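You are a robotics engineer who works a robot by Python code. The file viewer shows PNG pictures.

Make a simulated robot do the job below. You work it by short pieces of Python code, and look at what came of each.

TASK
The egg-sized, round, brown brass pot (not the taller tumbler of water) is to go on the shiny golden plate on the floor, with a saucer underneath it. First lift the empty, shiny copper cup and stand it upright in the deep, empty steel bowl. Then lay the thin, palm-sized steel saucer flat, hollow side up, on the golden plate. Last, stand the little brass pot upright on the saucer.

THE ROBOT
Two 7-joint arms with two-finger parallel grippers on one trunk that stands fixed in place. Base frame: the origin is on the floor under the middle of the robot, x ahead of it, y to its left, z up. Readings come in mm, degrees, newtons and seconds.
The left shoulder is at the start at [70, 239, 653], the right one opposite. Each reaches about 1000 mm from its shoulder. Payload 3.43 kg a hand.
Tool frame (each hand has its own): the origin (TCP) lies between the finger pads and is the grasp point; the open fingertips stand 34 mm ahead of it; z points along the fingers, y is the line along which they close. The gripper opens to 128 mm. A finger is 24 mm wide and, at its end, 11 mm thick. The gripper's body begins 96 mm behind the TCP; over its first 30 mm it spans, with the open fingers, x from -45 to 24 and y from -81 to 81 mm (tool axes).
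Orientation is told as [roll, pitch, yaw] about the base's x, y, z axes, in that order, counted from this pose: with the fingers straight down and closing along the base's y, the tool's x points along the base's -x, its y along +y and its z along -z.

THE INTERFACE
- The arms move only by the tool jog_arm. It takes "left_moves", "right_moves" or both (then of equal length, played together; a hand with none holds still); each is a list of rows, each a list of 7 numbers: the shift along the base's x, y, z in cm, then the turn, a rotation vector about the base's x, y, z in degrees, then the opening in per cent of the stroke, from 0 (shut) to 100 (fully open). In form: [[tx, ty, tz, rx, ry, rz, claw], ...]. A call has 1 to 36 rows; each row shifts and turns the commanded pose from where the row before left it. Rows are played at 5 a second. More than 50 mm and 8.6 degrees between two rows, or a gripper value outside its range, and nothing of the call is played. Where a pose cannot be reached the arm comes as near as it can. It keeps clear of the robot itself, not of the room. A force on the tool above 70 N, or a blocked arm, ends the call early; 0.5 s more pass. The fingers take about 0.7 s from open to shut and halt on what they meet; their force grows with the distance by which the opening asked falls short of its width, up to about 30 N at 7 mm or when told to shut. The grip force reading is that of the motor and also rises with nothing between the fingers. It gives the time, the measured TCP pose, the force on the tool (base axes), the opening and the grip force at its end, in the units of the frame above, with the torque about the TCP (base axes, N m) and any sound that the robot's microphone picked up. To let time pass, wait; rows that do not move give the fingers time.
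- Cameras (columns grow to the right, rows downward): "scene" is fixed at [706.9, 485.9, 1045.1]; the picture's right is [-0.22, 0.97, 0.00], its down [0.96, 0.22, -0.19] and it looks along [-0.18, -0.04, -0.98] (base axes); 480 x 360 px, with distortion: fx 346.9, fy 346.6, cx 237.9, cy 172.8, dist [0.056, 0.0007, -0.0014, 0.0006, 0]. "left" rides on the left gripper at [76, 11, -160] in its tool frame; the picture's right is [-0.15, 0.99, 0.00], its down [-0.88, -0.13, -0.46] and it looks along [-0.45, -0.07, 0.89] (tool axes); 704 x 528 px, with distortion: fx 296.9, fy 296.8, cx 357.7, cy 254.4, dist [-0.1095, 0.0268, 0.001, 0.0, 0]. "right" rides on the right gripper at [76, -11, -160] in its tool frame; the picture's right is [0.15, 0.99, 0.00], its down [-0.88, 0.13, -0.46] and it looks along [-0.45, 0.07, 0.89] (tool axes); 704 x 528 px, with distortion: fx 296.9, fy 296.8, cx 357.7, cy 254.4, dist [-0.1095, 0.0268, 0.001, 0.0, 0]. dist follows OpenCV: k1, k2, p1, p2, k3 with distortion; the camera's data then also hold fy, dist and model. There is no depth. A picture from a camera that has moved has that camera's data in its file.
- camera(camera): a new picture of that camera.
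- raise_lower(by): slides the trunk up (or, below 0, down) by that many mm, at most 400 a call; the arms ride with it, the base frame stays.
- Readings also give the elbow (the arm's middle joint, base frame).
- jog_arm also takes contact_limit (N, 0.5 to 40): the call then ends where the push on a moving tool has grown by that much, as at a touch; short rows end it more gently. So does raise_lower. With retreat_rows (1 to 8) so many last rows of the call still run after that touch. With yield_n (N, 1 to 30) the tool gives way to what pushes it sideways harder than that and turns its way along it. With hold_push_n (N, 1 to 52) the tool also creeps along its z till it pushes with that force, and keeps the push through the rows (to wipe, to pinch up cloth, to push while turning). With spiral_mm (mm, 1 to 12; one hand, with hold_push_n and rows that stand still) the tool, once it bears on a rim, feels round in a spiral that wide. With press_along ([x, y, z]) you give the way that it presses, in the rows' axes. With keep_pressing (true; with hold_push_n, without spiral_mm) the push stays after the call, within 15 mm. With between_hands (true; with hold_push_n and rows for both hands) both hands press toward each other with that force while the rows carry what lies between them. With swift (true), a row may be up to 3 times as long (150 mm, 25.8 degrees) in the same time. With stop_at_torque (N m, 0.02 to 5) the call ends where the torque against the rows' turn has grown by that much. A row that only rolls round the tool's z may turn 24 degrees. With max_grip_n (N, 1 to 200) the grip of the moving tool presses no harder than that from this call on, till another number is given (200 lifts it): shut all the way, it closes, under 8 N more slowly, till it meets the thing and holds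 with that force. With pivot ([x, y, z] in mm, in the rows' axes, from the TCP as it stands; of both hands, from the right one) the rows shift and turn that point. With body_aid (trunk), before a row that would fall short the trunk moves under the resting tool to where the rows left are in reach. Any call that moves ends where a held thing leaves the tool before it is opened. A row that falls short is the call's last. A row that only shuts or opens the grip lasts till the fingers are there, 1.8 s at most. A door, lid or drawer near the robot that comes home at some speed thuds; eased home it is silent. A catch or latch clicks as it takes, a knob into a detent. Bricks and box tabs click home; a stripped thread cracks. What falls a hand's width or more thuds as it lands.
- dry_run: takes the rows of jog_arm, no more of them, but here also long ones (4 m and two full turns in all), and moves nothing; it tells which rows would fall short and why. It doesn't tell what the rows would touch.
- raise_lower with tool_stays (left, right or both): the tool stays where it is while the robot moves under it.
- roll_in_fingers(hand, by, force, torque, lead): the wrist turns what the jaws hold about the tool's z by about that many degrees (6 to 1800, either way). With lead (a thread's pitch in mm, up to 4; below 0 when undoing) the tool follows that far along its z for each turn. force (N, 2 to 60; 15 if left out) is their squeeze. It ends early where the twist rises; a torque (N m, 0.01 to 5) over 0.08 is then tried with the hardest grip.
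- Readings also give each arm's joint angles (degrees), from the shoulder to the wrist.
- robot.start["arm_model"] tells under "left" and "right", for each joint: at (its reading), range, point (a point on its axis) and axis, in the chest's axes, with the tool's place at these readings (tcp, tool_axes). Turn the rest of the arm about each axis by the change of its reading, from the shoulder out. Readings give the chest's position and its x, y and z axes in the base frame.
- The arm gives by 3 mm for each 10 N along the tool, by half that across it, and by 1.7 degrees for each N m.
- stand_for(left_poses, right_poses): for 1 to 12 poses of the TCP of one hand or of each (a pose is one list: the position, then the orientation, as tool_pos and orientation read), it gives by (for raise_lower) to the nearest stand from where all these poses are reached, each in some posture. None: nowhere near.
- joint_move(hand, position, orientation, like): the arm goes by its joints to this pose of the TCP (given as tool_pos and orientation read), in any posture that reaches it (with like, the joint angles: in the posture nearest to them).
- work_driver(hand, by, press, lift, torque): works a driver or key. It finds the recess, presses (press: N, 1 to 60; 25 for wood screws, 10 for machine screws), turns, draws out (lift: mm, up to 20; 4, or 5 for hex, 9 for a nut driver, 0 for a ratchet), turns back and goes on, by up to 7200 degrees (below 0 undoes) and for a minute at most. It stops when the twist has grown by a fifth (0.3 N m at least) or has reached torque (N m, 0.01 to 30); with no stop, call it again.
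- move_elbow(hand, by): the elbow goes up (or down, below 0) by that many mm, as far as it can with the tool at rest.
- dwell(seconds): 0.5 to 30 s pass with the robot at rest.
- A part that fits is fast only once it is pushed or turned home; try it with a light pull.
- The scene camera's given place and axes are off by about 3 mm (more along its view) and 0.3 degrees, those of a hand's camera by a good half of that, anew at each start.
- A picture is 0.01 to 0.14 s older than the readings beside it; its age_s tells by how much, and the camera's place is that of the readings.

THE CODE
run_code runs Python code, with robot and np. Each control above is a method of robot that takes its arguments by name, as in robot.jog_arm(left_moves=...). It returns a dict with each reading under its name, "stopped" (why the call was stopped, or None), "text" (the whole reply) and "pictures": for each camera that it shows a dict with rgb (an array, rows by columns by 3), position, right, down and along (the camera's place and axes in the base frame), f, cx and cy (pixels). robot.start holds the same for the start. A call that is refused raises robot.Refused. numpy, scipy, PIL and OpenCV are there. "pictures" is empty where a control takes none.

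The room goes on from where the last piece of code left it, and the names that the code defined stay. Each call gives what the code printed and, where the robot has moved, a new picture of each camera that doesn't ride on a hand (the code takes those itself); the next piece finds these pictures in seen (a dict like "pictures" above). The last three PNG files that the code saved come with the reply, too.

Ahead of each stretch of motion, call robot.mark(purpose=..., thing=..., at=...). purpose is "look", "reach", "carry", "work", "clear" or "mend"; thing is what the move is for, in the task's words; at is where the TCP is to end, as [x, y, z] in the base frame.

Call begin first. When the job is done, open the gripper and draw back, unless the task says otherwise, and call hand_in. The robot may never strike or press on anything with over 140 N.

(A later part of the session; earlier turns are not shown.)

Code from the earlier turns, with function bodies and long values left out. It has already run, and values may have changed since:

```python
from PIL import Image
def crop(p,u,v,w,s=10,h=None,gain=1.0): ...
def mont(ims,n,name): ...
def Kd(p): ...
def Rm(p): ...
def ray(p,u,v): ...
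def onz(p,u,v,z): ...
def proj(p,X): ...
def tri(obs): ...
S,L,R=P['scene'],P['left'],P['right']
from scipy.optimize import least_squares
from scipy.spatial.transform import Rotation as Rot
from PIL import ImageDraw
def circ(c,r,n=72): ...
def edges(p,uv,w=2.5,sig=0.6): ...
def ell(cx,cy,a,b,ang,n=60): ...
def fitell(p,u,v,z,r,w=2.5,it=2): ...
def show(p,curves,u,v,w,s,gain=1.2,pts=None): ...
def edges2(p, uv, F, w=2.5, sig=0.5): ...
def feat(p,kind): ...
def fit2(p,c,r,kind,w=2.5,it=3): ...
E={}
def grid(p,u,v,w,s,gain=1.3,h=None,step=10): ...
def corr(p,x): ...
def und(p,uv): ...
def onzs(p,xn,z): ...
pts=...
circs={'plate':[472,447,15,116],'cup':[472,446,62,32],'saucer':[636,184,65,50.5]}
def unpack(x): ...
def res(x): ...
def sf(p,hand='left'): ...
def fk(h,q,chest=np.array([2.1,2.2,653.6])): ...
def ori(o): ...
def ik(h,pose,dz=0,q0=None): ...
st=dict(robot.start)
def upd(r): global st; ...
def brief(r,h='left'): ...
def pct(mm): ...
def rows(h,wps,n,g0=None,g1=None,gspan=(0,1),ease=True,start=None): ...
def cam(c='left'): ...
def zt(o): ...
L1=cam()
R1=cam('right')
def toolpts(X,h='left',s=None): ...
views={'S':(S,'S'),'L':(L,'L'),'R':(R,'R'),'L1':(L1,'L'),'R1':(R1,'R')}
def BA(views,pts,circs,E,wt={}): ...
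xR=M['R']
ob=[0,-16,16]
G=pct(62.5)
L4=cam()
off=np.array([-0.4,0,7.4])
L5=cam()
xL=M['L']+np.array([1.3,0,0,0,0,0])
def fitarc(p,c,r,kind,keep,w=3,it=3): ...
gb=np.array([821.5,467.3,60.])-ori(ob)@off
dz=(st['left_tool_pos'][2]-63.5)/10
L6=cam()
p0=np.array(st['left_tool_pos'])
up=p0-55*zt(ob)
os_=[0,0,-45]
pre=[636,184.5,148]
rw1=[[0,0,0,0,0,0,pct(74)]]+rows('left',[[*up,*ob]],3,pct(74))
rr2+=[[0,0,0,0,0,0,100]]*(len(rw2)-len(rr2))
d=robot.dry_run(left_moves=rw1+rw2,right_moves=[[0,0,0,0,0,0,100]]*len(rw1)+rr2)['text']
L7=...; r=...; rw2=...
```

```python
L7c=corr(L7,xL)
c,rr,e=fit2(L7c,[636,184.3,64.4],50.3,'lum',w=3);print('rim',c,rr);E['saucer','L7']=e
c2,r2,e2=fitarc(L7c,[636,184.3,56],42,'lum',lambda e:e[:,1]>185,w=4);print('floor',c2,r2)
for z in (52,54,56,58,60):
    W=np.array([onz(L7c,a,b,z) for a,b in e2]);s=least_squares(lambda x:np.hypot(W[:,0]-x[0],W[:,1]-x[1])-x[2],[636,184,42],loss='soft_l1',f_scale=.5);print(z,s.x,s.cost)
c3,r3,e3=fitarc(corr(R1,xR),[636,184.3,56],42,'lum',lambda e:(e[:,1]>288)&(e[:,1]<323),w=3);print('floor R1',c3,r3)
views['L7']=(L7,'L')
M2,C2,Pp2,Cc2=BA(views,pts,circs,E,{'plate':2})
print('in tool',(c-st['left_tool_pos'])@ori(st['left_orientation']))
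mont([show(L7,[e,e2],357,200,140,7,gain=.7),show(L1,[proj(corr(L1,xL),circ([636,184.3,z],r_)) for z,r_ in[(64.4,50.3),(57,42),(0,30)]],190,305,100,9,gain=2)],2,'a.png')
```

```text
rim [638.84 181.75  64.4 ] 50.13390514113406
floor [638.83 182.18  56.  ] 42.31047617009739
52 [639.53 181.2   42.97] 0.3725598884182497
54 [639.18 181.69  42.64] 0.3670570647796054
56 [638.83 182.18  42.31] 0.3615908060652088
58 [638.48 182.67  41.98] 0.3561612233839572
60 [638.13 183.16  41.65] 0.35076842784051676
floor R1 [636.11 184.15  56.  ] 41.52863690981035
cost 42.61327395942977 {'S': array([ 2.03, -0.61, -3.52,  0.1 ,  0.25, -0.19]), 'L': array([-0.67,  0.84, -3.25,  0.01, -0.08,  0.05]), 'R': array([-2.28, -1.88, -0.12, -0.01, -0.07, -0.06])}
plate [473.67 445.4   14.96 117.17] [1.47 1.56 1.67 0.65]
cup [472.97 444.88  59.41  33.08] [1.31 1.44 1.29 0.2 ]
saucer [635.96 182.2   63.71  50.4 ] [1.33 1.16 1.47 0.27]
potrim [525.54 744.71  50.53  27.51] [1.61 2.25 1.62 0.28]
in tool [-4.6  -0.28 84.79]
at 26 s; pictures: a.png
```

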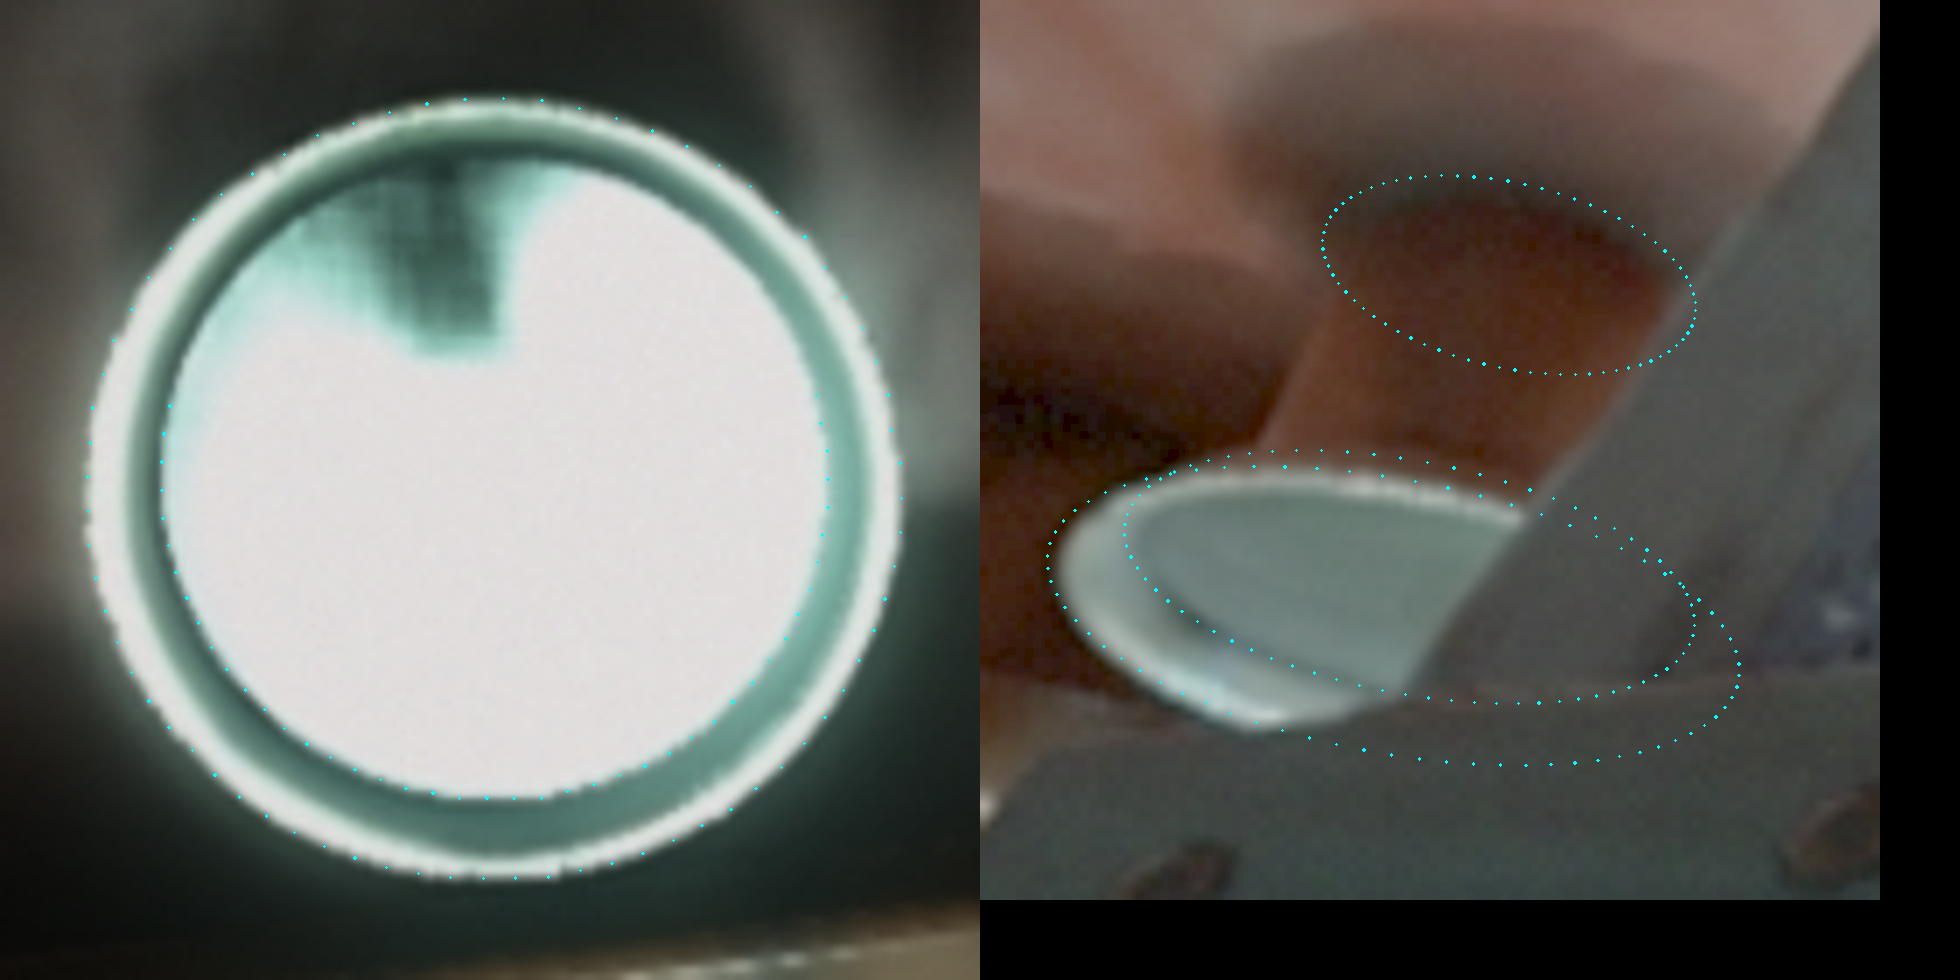

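```python
st7=dict(st)
g=st['left_finger_gap']/2
FT=toolpts([[a,b*g,z] for a in(12,-12) for b in(1,-1) for z in (34,24,14,4,-6,-16,-36)])
print(proj(L7c,FT)[[0,7,14,21]],proj(L7,FT)[[0,7,14,21]])
def sg(p,pc,X,u,v,w,s,gain):
    im=grid(p,u,v,w,s,gain=gain,step=5);d=ImageDraw.Draw(im)
    for q in proj(pc,X):
        x=(q[0]-(u-w//2)+.5)*s;y=(q[1]-(v-w//2)+.5)*s;d.ellipse([x-2,y-2,x+2,y+2],fill='red')
    return im
mont([sg(L7,L7c,FT,265,240,56,14,1.6),sg(L7,L7c,FT,455,215,56,14,1.6)],2,'a.png')
```

```text
[[441.16 190.96]
 [269.12 215.83]
 [442.13 223.67]
 [278.02 246.22]] [[443.73 193.44]
 [269.73 218.17]
 [444.51 226.36]
 [278.66 248.79]]
at 26 s; pictures: a.png
```

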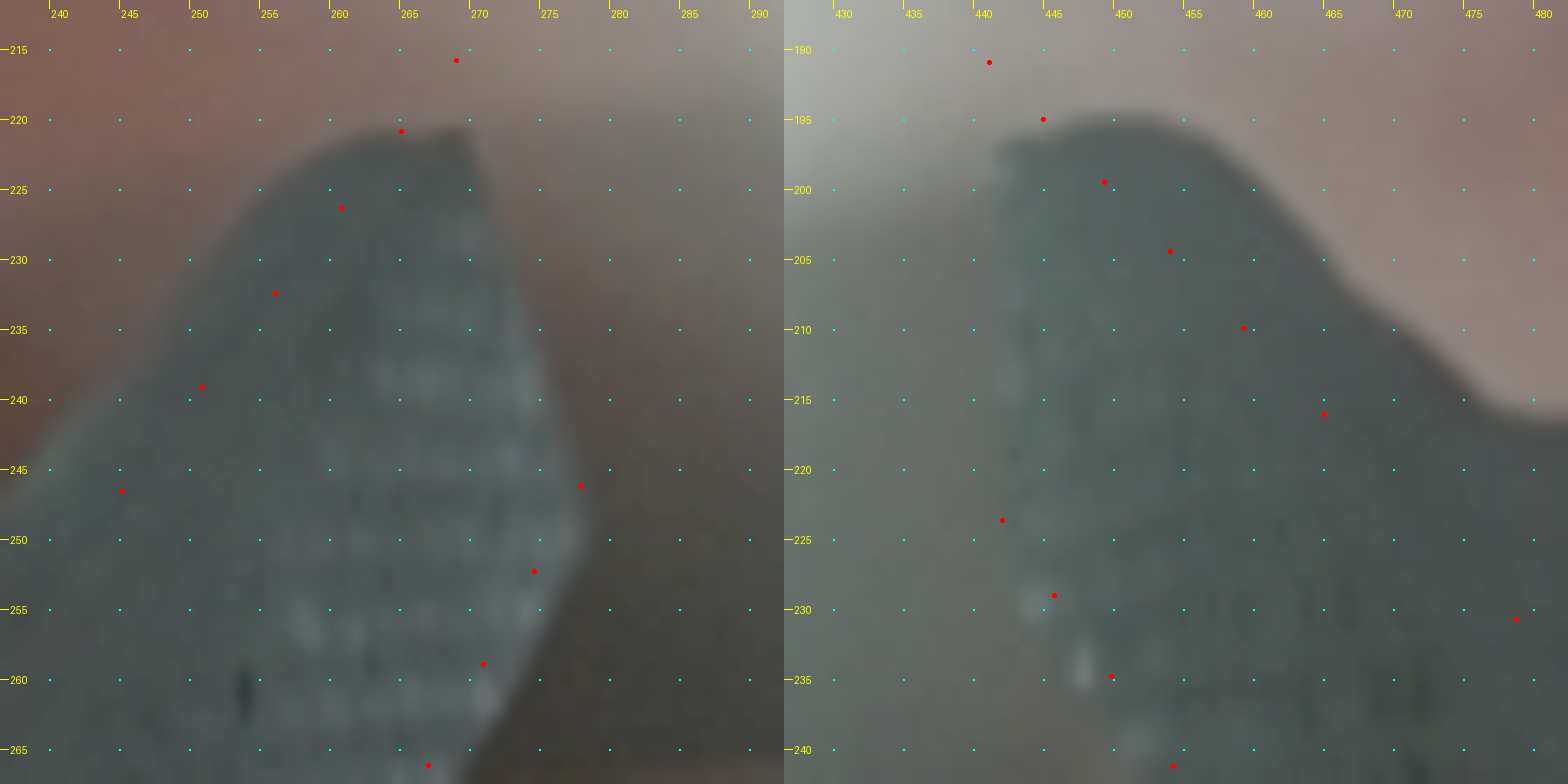

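```python
def cam(c='left'):
    r=robot.camera(camera=c);upd(r);return r['pictures'][c]
r=robot.camera(camera='left');print([k for k in r]);upd(r)
L8=r['pictures']['left'];print(st['left_tool_pos'],st['left_orientation'],L8['position'],L7['position'])
def camintool(p,pos,o):
    Rt=ori(o);return (np.array(p['position'])-pos)@Rt, (Rm(p)@Rt)
np.set_printoptions(precision=4)
print(*camintool(L8,st['left_tool_pos'],st['left_orientation']))
print(*camintool(L,robot.start['left_tool_pos'],robot.start['left_orientation']))
print(*camintool(L1,[438.8,444.7,135.5],[-.1,-23.7,0]))
print(*camintool(L4,[421.3,444.8,67.5],[0,-16.1,.1]))
print(*camintool(L5,[815.2,467.3,149.2],[0,-16.3,15.7]))
np.set_printoptions(precision=2)
```

```text
['stopped', 'text', 'taken', 'pictures']
[636.1, 185.3, 149.2] [-0.2, 0.1, -45.0] [592.6 244.7 308.6] [592.6 244.7 308.6]
[  73.0394   10.687  -159.311 ] [[-0.1462  0.9892 -0.0006]
 [-0.8803 -0.1304 -0.4563]
 [-0.4515 -0.0663  0.8898]]
[  74.3   10.5 -159.1] [[-0.1444  0.9895  0.    ]
 [-0.8815 -0.1287 -0.4542]
 [-0.4494 -0.0656  0.8909]]
[  76.276    12.7244 -157.8961] [[-0.1482  0.9889  0.0006]
 [-0.8798 -0.1315 -0.4568]
 [-0.4518 -0.0682  0.8895]]
[  75.235    10.8038 -160.457 ] [[-0.1459  0.9894 -0.0018]
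 [-0.8799 -0.1306 -0.4569]
 [-0.4523 -0.0651  0.8895]]
[  74.6424   10.2859 -158.2088] [[-0.146   0.9893  0.0001]
 [-0.88   -0.1299 -0.4568]
 [-0.4519 -0.0667  0.8896]]
at 26 s; pictures: none, as the robot has not moved
```

```python
Rc=np.array([[-0.1461,0.9893,0],[-0.8802,-0.1302,-0.4563],[-0.4514,-0.0664,0.8898]]);U,_,Vt=np.linalg.svd(Rc);Rc=U@Vt
T0={**{k:L[k] for k in('f','fy','cx','cy','dist')},'position':np.array([75.3,11,-159.5]),'right':Rc[0],'down':Rc[1],'along':Rc[2]}
obs=[(120.2,1,-1,270.1,220.6),(120.2,1,1,441.4,196.8),(120.2,-1,-1,278.5,250.3),(120.2,-1,1,443.3,229.5),
(92,1,-1,289.2,218.4),(92,-1,-1,296.2,245.6),(92,1,1,421.6,199.3),(92,-1,1,423.6,230.6)]
def f(x):
    T=corr(T0,x[:6]);r=[x[:6]/[1.7,1.7,2.5,.17,.17,.17],[(x[6]-12)/.5]]
    for g,a,b,u,v in obs:r.append((proj(T,[a*x[6],b*g/2,34])[0]-[u,v])/.6)
    return np.concatenate(r)
s=least_squares(f,[0,0,0,0,0,0,12]);print(s.x,f(s.x)[7:].reshape(-1,2)*.6);TC=corr(T0,s.x[:6]);print(TC['position'])
def tcam(p,pos=None,o=None):
    pos=st['left_tool_pos'] if pos is None else pos;o=st['left_orientation'] if o is None else o
    Rt=ori(o);q=dict(p);q['position']=np.array(pos)+Rt@TC['position']
    for k in('right','down','along'):q[k]=Rt@TC[k]
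    return q
L8t=tcam(L8)
c,rr,e=fit2(L8t,[637,183,64.4],50.2,'lum',w=4);print('rim',c,rr,'in tool',(c-st['left_tool_pos'])@ori(st['left_orientation']))
L4t=tcam(L4,[421.3,444.8,67.5],[0,-16.1,.1]);c4,r4,e4=fit2(L4t,[424,445,60.5],33.3,'red',w=4);print('cup check',c4,r4,(c4-[421.3,444.8,67.5])@ori([0,-16.1,.1]))
```

```text
[ 0.68  0.52 -0.78 -0.02  0.02 -0.16 11.58] [[-0.22  0.1 ]
 [ 0.74  0.06]
 [-0.15 -0.41]
 [-0.44 -1.28]
 [-0.02 -0.55]
 [ 0.64  1.79]
 [-0.09  0.22]
 [-0.41  0.14]]
[  75.1    11.66 -160.43]
rim [636.34 184.17  64.4 ] 49.792552076934186 in tool [-1.12 -0.33 84.8 ]
cup check [421.36 444.4   60.5 ] 32.762925752903776 [ 1.89 -0.4   6.74]
at 26 s; pictures: none, as the robot has not moved
```

```python
gs=[636.5,184.0,90.0]
robot.mark(purpose='reach',thing='steel saucer',at=gs)
r=upd(robot.jog_arm(left_moves=rows('left',[[*gs,*os_]],5,pct(120),pct(112))));brief(r)
L9=cam();L9t=tcam(L9)
c,rr,e=fit2(L9t,[636.3,184,63.3],50,'lum',w=4);print('rim',c,rr,'in tool',(c-st['left_tool_pos'])@ori(st['left_orientation']))
show(L9,[e],357,225,220,5,gain=1).save('a.png')
```

```text
max step 1.67 0.06
t 28.3 stop None pos [636.8, 181.6, 88.7] ori [0.1, 0.1, -45.1] F [0.4, 0.8, -0.2] T [-0.02, -0.01, -0.04] gap 111.4 grip 0.1 q [51.5, 27.3, -58.5, 86.7, 55.3, -97.6, 2.5] chest [2.8, 0.4, 533.3]
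rim [637.38 182.65  63.3 ] 50.104721052627724 in tool [ 0.29  1.11 25.4 ]
at 28 s; pictures: scene, a.png
```

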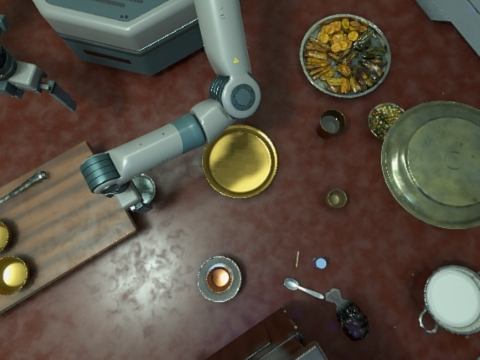

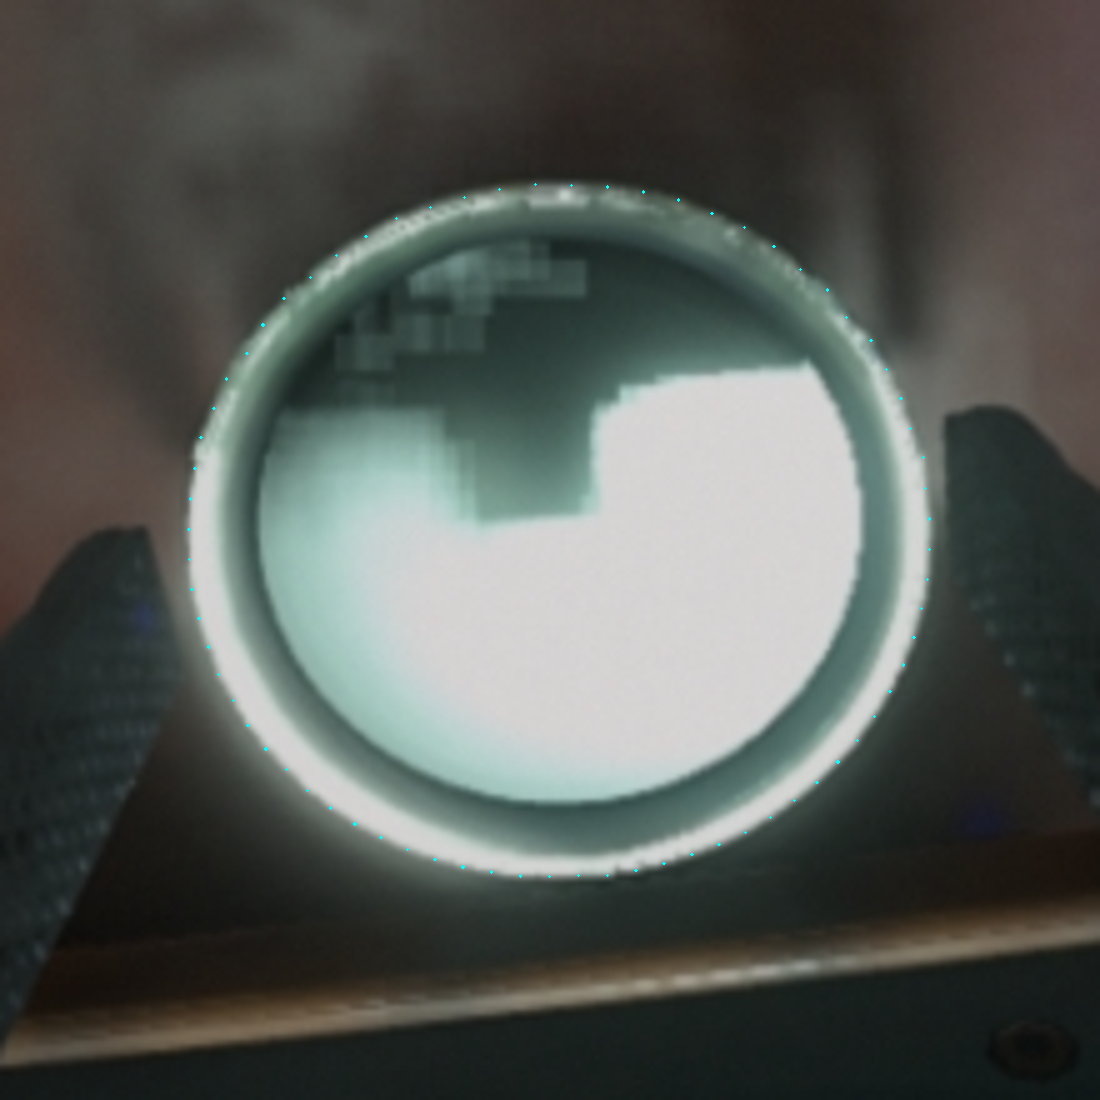

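```python
G=pct(95)
r=upd(robot.jog_arm(left_moves=[[0,0,0,0,0,0,pct(104)],[0,0,0,0,0,0,G]],max_grip_n=12));brief(r)
L10=cam();L10t=tcam(L10)
c,rr,e=fit2(L10t,[637,182.5,63.3],50,'lum',w=4);print('rim',c,rr,'in tool',(c-st['left_tool_pos'])@ori(st['left_orientation']))
show(L10,[e],357,225,220,5,gain=1).save('a.png')
```

```text
t 29.3 stop None pos [637.1, 181.7, 88.4] ori [-0.1, 0.2, -45.0] F [0.1, 0.4, -0.4] T [0.0, -0.02, -0.01] gap 98.5 grip 11.1 q [51.5, 27.2, -58.5, 86.4, 55.4, -97.6, 2.3] chest [2.8, 0.4, 533.3]
rim [636.4  181.56  63.3 ] 50.172665439361936 in tool [ 0.31 -0.55 25.1 ]
at 29 s; pictures: scene, a.png
```

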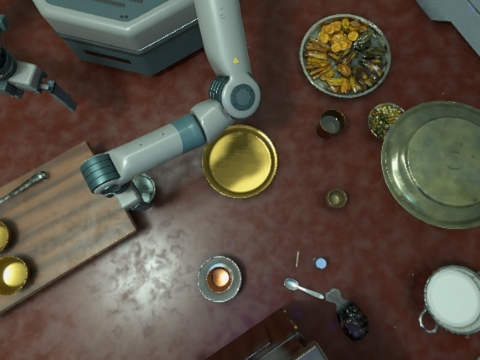

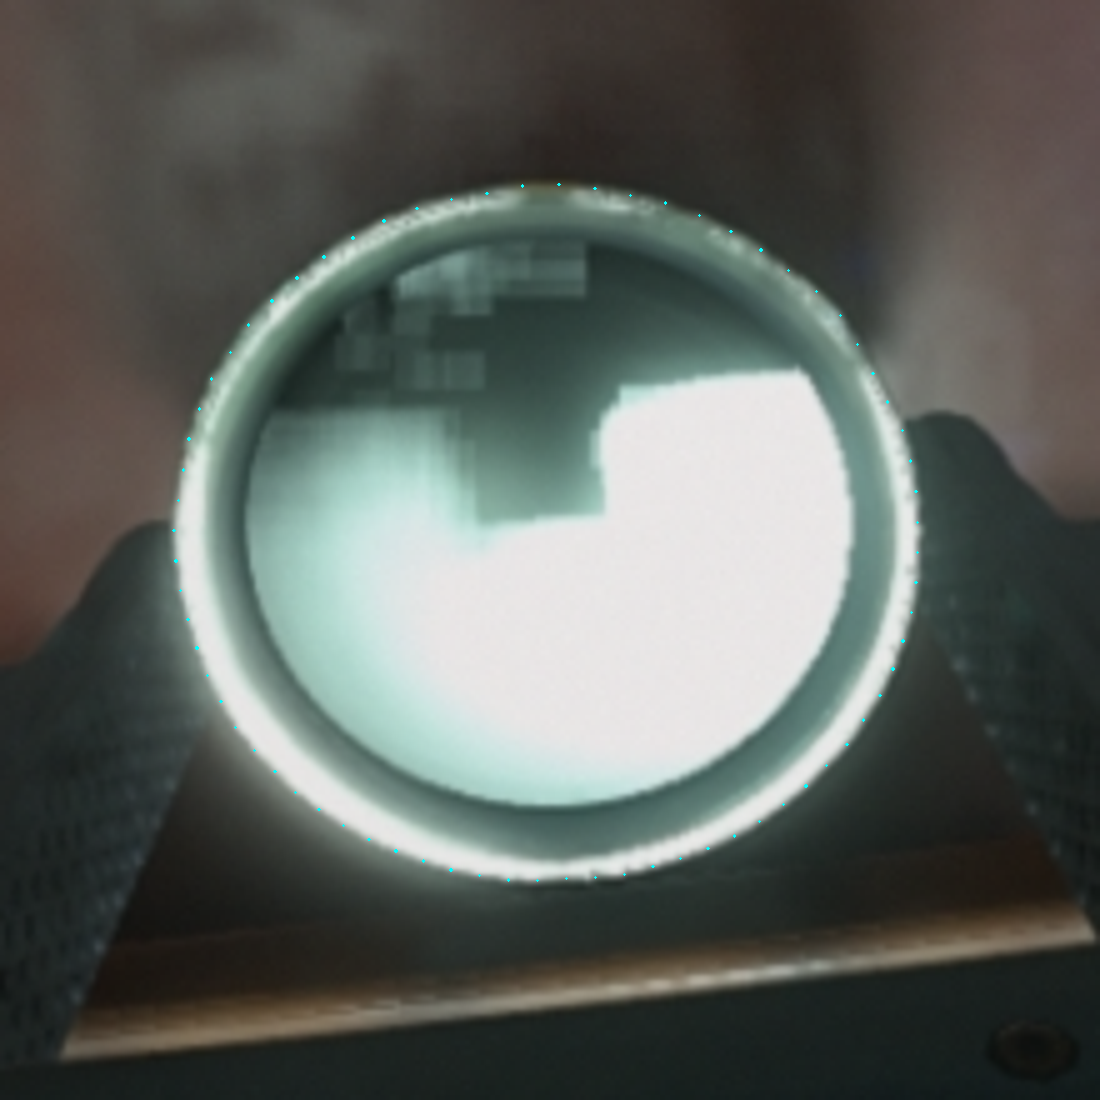

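```python
op=[0,0,-20]
robot.mark(purpose='carry',thing='steel saucer',at=[474,445.5,37])
x,y,z=st['left_tool_pos']
rw=rows('left',[[x-.5,y+.5,z+10,0,0,-45],[x-10,y+12,z+36,0,0,-44],[560,310,135,0,0,-33],[484,430,100,0,0,-21],[474,445.5,52,*op]],16,G)
r=upd(robot.jog_arm(left_moves=rw));brief(r)
L11=cam();L11t=tcam(L11)
Image.fromarray(L11['rgb']).resize((1408,1056),Image.BICUBIC).save('a.png')
```

```text
max step 3.66 3.17
t 32.9 stop None pos [473.6, 446.2, 51.6] ori [-0.1, 0.0, -20.2] F [0.9, -0.1, -1.2] T [-0.01, 0.03, -0.03] gap 98.5 grip 11.6 q [26.4, 63.5, -46.1, 106.8, 62.2, -81.6, 14.6] chest [1.2, 0.2, 532.7]
at 33 s; pictures: scene, a.png
```

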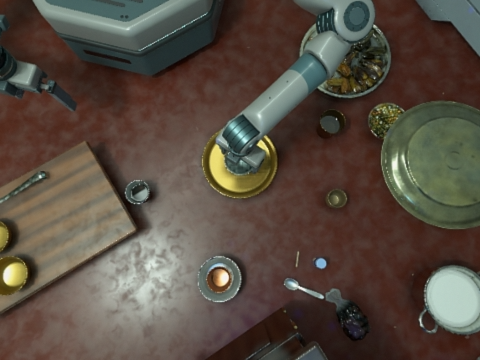

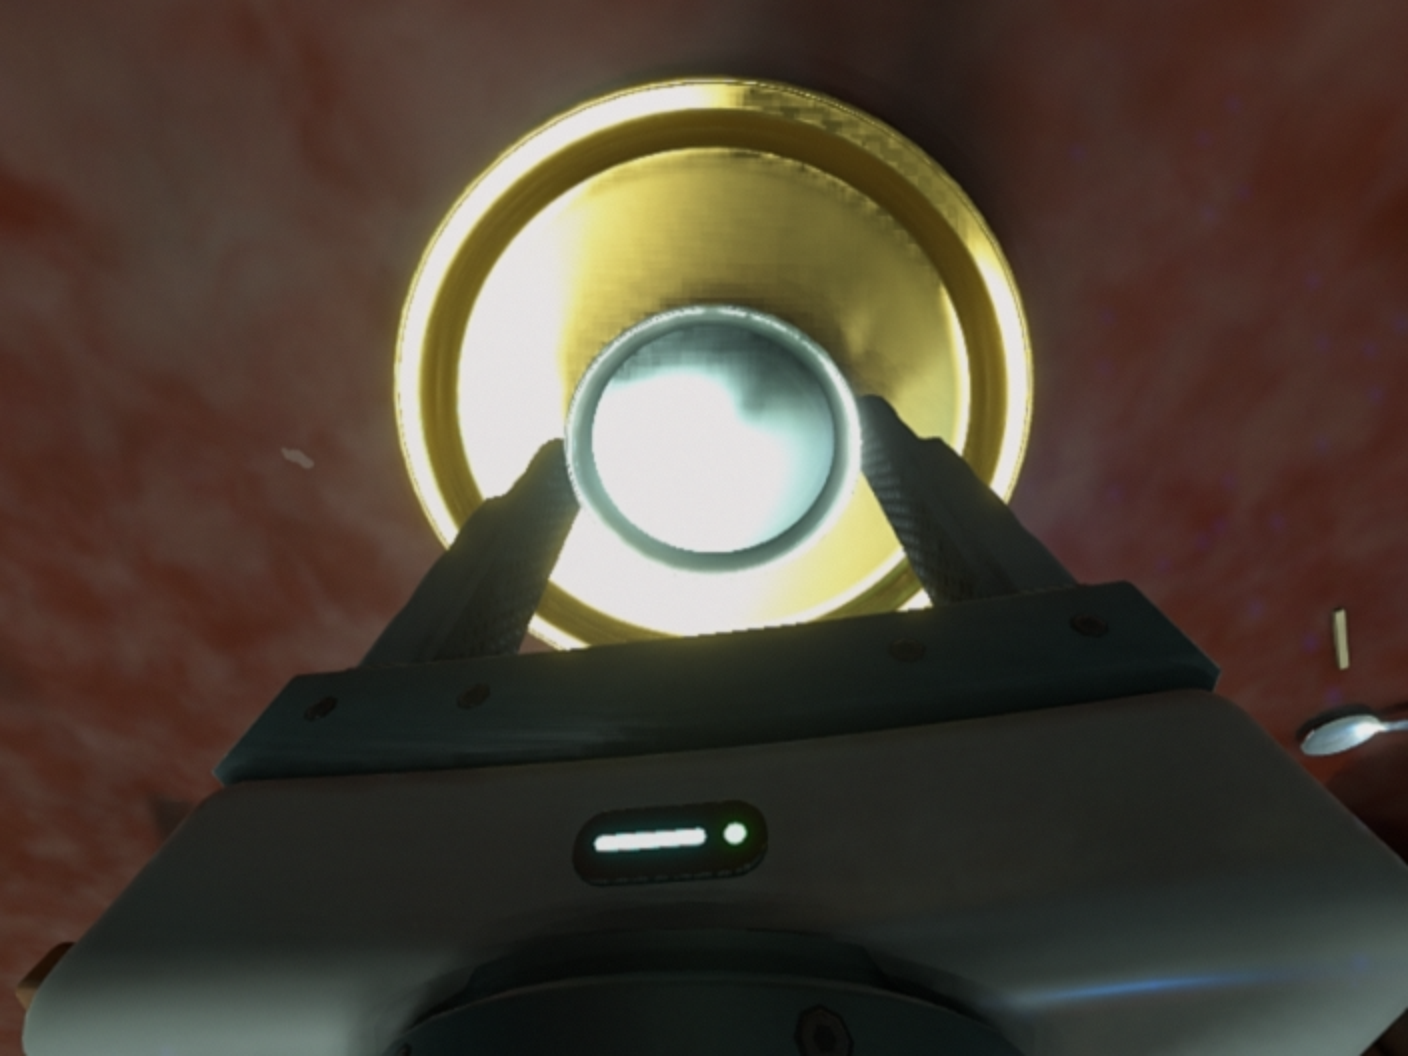

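```python
Tt=dict(L11);Tt.update({k:TC[k] for k in('position','right','down','along')})
def circ3(x,r,n=72):
    t=np.linspace(0,2*np.pi,n,endpoint=False);X=np.c_[r*np.cos(t),r*np.sin(t),0*t]
    return X@Rot.from_rotvec([x[3],x[4],0],degrees=True).as_matrix().T+x[:3]
def fit3(p,e,x0,r):
    xn=und(p,e);D=xn@Rm(p);o=np.array(p['position'])
    def f(x):
        n=Rot.from_rotvec([x[3],x[4],0],degrees=True).apply([0,0,1]);W=o+D*((x[:3]-o)@n/(D@n))[:,None]
        return np.linalg.norm(W-x[:3],axis=1)-r
    return least_squares(f,x0,loss='soft_l1',f_scale=.3).x
ims=[]
for p,x0 in((L10,[0,0,25,0,0]),(L11,[0,0,25,0,6])):
    T=dict(p);T.update({k:TC[k] for k in('position','right','down','along')})
    x=np.array(x0,float)
    for w in(3,2):
        a=p['rgb'].astype(float)
        e=edges2(T,proj(T,circ3(x,41.8)),feat(p,'lum'),w);e=e[e[:,1]>205]
        er=edges2(T,proj(T,circ3(x,50)),a[...,2],w)
        x=fit3(T,er,x,50)
    print(x);ims.append(show(p,[er,proj(T,circ3(x,50))],357,220,180,4,gain=.8))
mont(ims,2,'a.png')
c2,r2,e2=fitarc(L11t,[474,446,15],116,'yel',lambda e:e[:,1]<230,w=5);print('plate',c2,r2)
mont([crop(S,120,190,110,7),crop(seen['scene'],120,190,110,7)],2,'b.png')
```

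```text
[ 0.54 -0.44 24.4   0.1  -0.01]
[-0.16 -0.2  24.74  1.07  0.2 ]
plate [474.89 444.72  15.  ] 115.70994549158118
at 33 s; pictures: a.png, b.png
```

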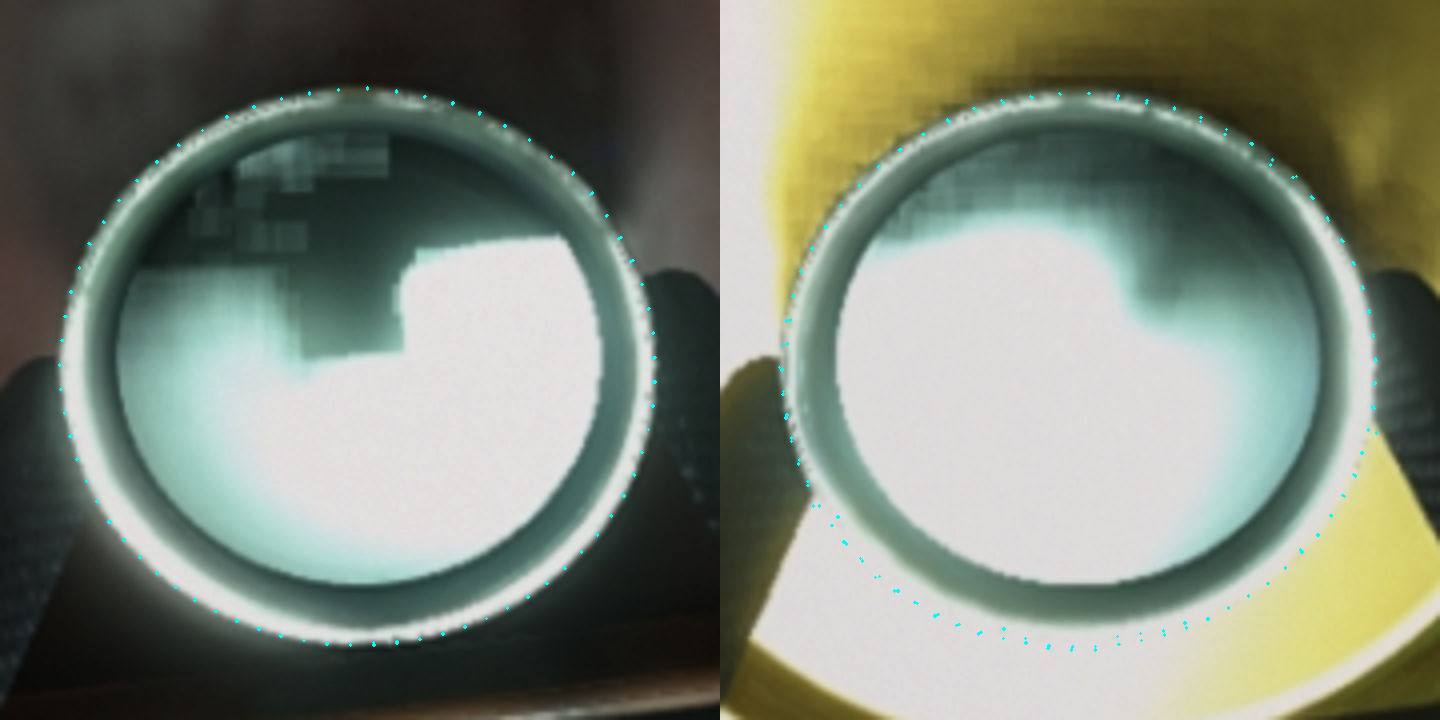

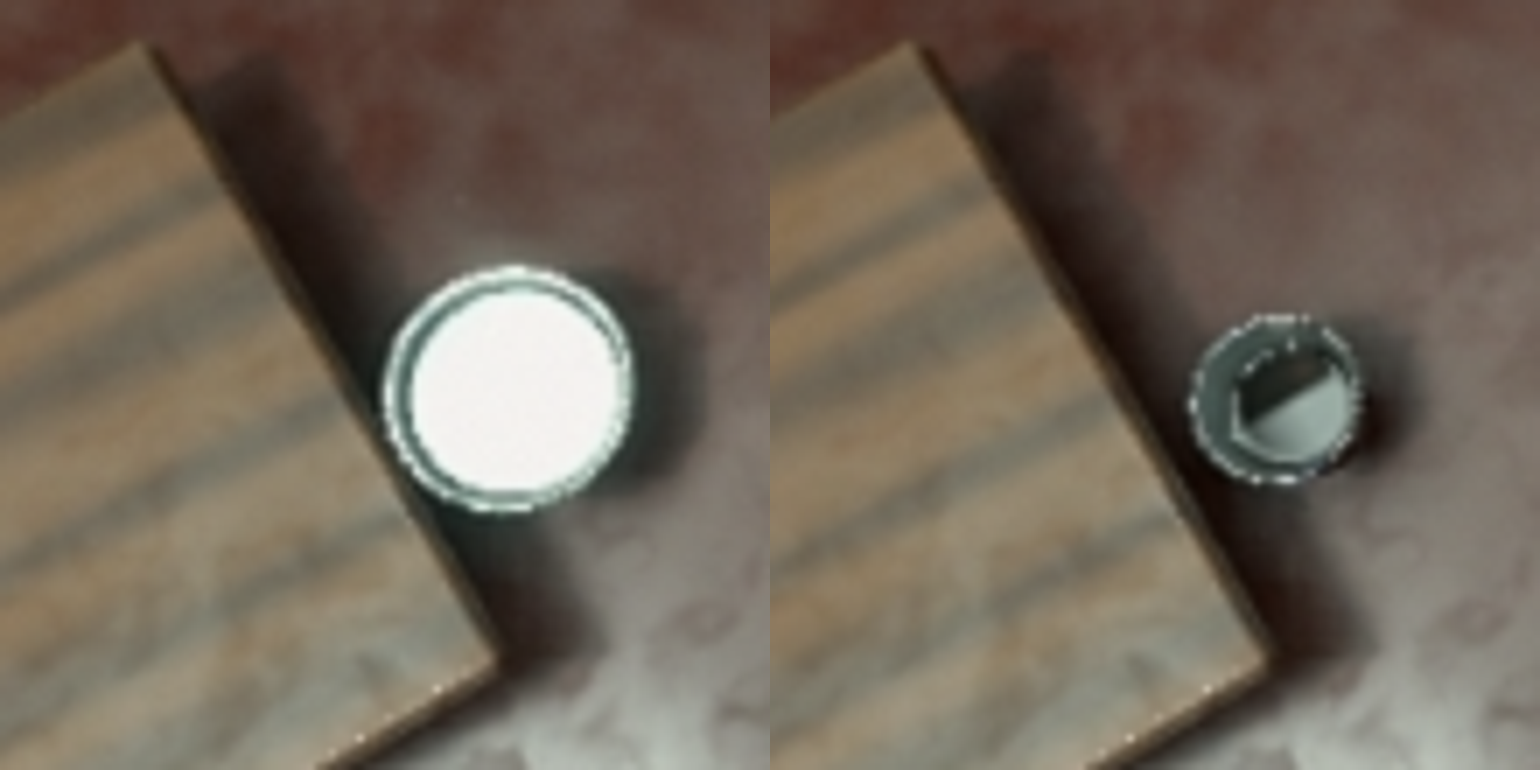

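```python
dz=(st['left_tool_pos'][2]-31.5)/10
r=upd(robot.jog_arm(left_moves=[[0.05,-0.05,-.45,0,0,0,G],[0.03,-0.05,-.45,0,0,0,G]]+[[0,0,-(dz-.9)/6,0,0,0,G]]*6,contact_limit=2.5));brief(r)
L12=cam();Image.fromarray(L12['rgb']).resize((1408,1056),Image.BICUBIC).save('a.png')
```

```text
t 34.9 stop stopped in row 7 (left hand): the force on the tool changed by as much as was asked; the commanded pose now lies on the row's line, as far along as the tool got pos [475.8, 446.0, 38.6] ori [0.0, 0.0, -20.2] F [0.2, -0.5, 1.2] T [0.04, 0.02, -0.02] gap 98.5 grip 11.8 q [25.8, 62.5, -46.6, 105.4, 61.0, -80.6, 14.2] chest [1.2, 0.1, 532.7]
at 35 s; pictures: scene, a.png
```

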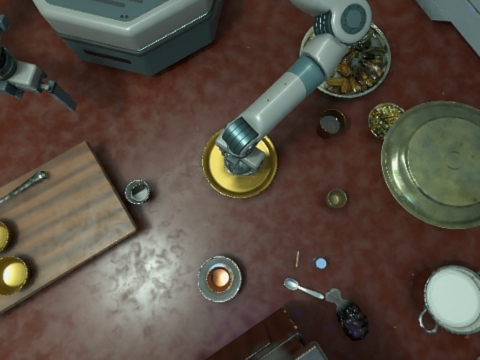

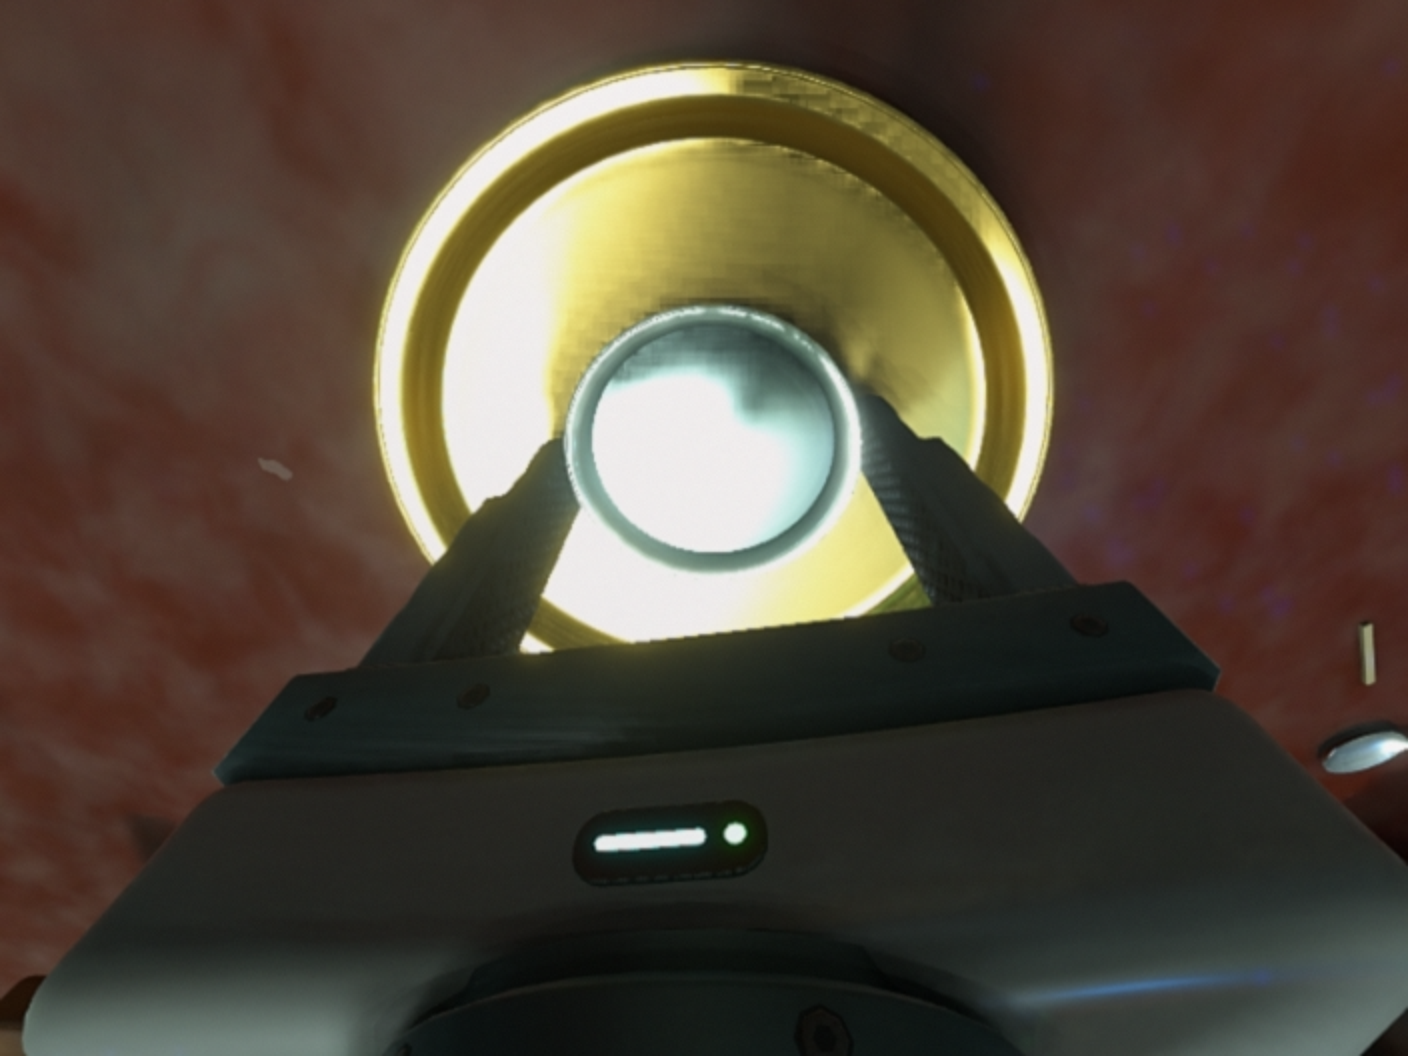

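```python
x,y,z=st['left_tool_pos'];up=[x,y,z+42]
oo=[0,0,15];pre=[525.7,744.7,112]
rw1=[[0,0,0,0,0,0,pct(109)]]+rows('left',[[*up,*op]],3,pct(109))
wp=[[484,500,118,0,0,-14],[517,700,132,0,0,11],[*pre,*oo]]
rw2=rows('left',wp,12,pct(109),pct(86),gspan=(.2,.8),start=[*up,*op])
d=robot.dry_run(left_moves=rw1+rw2+rows('left',[[525.7,744.7,44,*oo]],4,pct(86),start=[*pre,*oo]))['text'];print(d)
robot.mark(purpose='clear',thing='steel saucer',at=[float(v) for v in up])
r=upd(robot.jog_arm(left_moves=rw1));brief(r)
L13=cam()
if 'every row is in reach' in d and not r['stopped']:
    robot.mark(purpose='reach',thing='brass pot',at=[525.7,744.7,46])
    r=upd(robot.jog_arm(left_moves=rows('left',wp,12,pct(109),pct(86),gspan=(.2,.8))));brief(r)
    L14=cam();Image.fromarray(L14['rgb']).resize((1408,1056),Image.BICUBIC).save('b.png')
Image.fromarray(L13['rgb']).save('a.png')
```

```text
max step 1.92 0.09
max step 3.91 5.06
max step 2.23 0.0
every row is in reach
t 36.4 stop None pos [474.2, 445.6, 80.6] ori [0.0, 0.0, -19.8] F [0.3, -0.8, 0.5] T [0.01, -0.01, -0.02] gap 109.4 grip 0.0 q [27.9, 64.8, -44.8, 109.3, 64.2, -84.5, 16.0] chest [1.2, 0.2, 532.7]
max step 3.92 5.1
t 39.9 stop None pos [523.9, 744.9, 109.5] ori [0.0, 0.1, 14.9] F [0.4, 0.2, 0.9] T [-0.01, 0.04, -0.02] gap 90.5 grip 0.1 q [38.6, 65.5, -36.9, 57.6, 71.6, -83.3, -1.3] chest [1.3, 0.5, 532.7]
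at 40 s; pictures: scene, b.png, a.png
```

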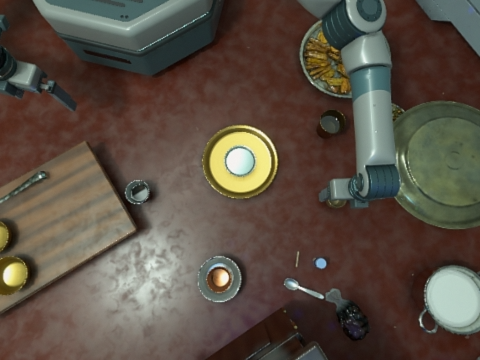

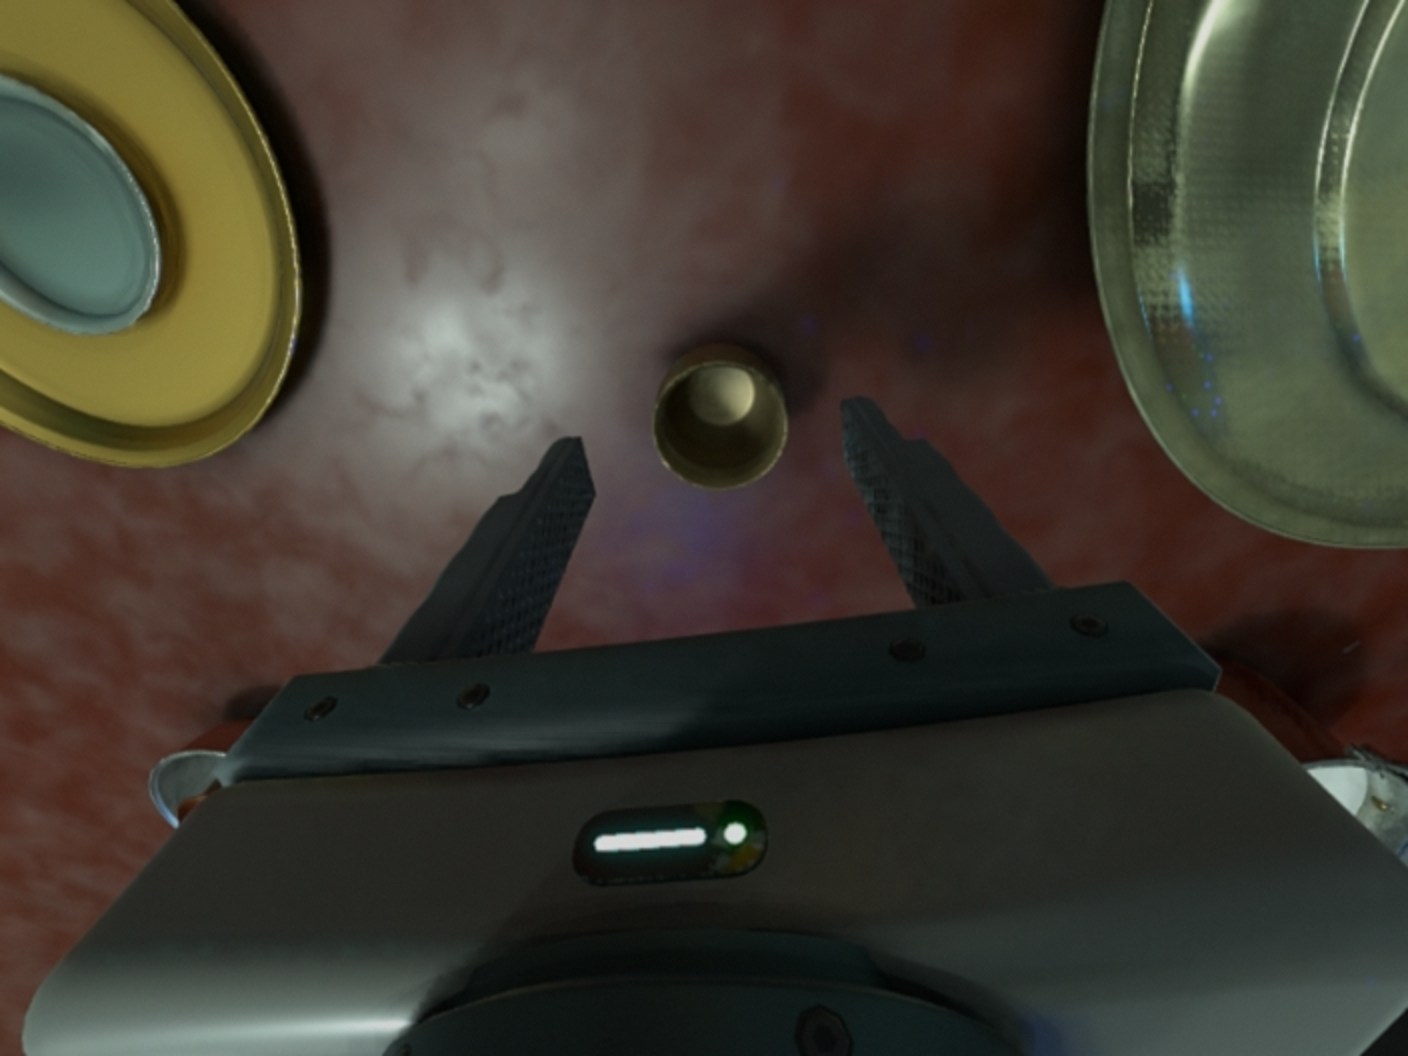

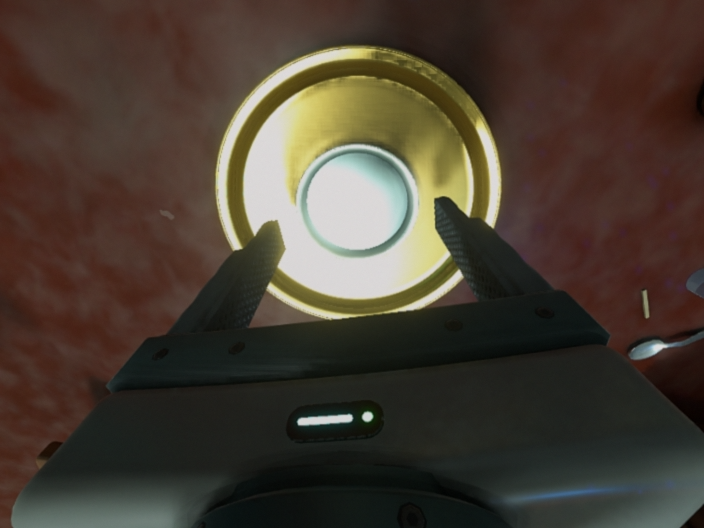

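```python
L14t=tcam(L14)
c,rr,e=fitarc(L14t,[525.7,744.7,50.5],27.4,'grn',lambda e:e[:,1]>205,w=4);print(c,rr,(c-st['left_tool_pos'])@ori(st['left_orientation']))
mont([show(L14,[proj(L14t,circ(c,rr))],360,210,110,7,gain=1.6),show(L14,[proj(L14t,circ([c[0],c[1],z],r_)) for z,r_ in[(22,29),(1,17)]],360,210,110,7,gain=1.6)],2,'a.png')
Sn=corr(seen['scene'],M2['S']);print('saucer',fit2(Sn,[475,446,12],50,'lum',w=2)[:2],fit2(Sn,[475,446,5],42,'lum',w=2)[:2],'plate',fit2(Sn,[474,445,15],116,'yel')[:2])
L13t=tcam(L13,[474.2,445.6,80.6],[0,0,-19.8]);print(fitarc(L13t,[475,446,13],50,'lum',lambda e:e[:,1]<175,w=3)[:2])
# pot profile from the side view
L1t=tcam(L1,[438.8,444.7,135.5],[-.1,-23.7,0]);cc,r1,_=fit2(L1t,[525,744,50.5],27.4,'lum',w=3);print(cc,r1)
mont([show(L1,[proj(L1t,circ([cc[0],cc[1],z],r_))],642,188,100,5,gain=1.8) for z,r_ in[(10,25),(16,28),(22,29),(28,29),(34,27),(40,24)]],3,'b.png')
```

```text
[524.81 747.01  50.5 ] 26.85452122307479 [-1.53  1.81 59.  ]
saucer (array([475.29, 458.44,  12.  ]), np.float64(52.83733770448562)) (array([473.11, 443.59,   5.  ]), np.float64(41.23886816894852)) plate (array([470.86, 447.38,  15.  ]), np.float64(116.95419265917887))
(array([473.48, 446.12,  13.  ]), np.float64(49.45134509730593))
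[526.16 744.68  50.5 ] 27.48909144734805
at 40 s; pictures: a.png, b.png
```

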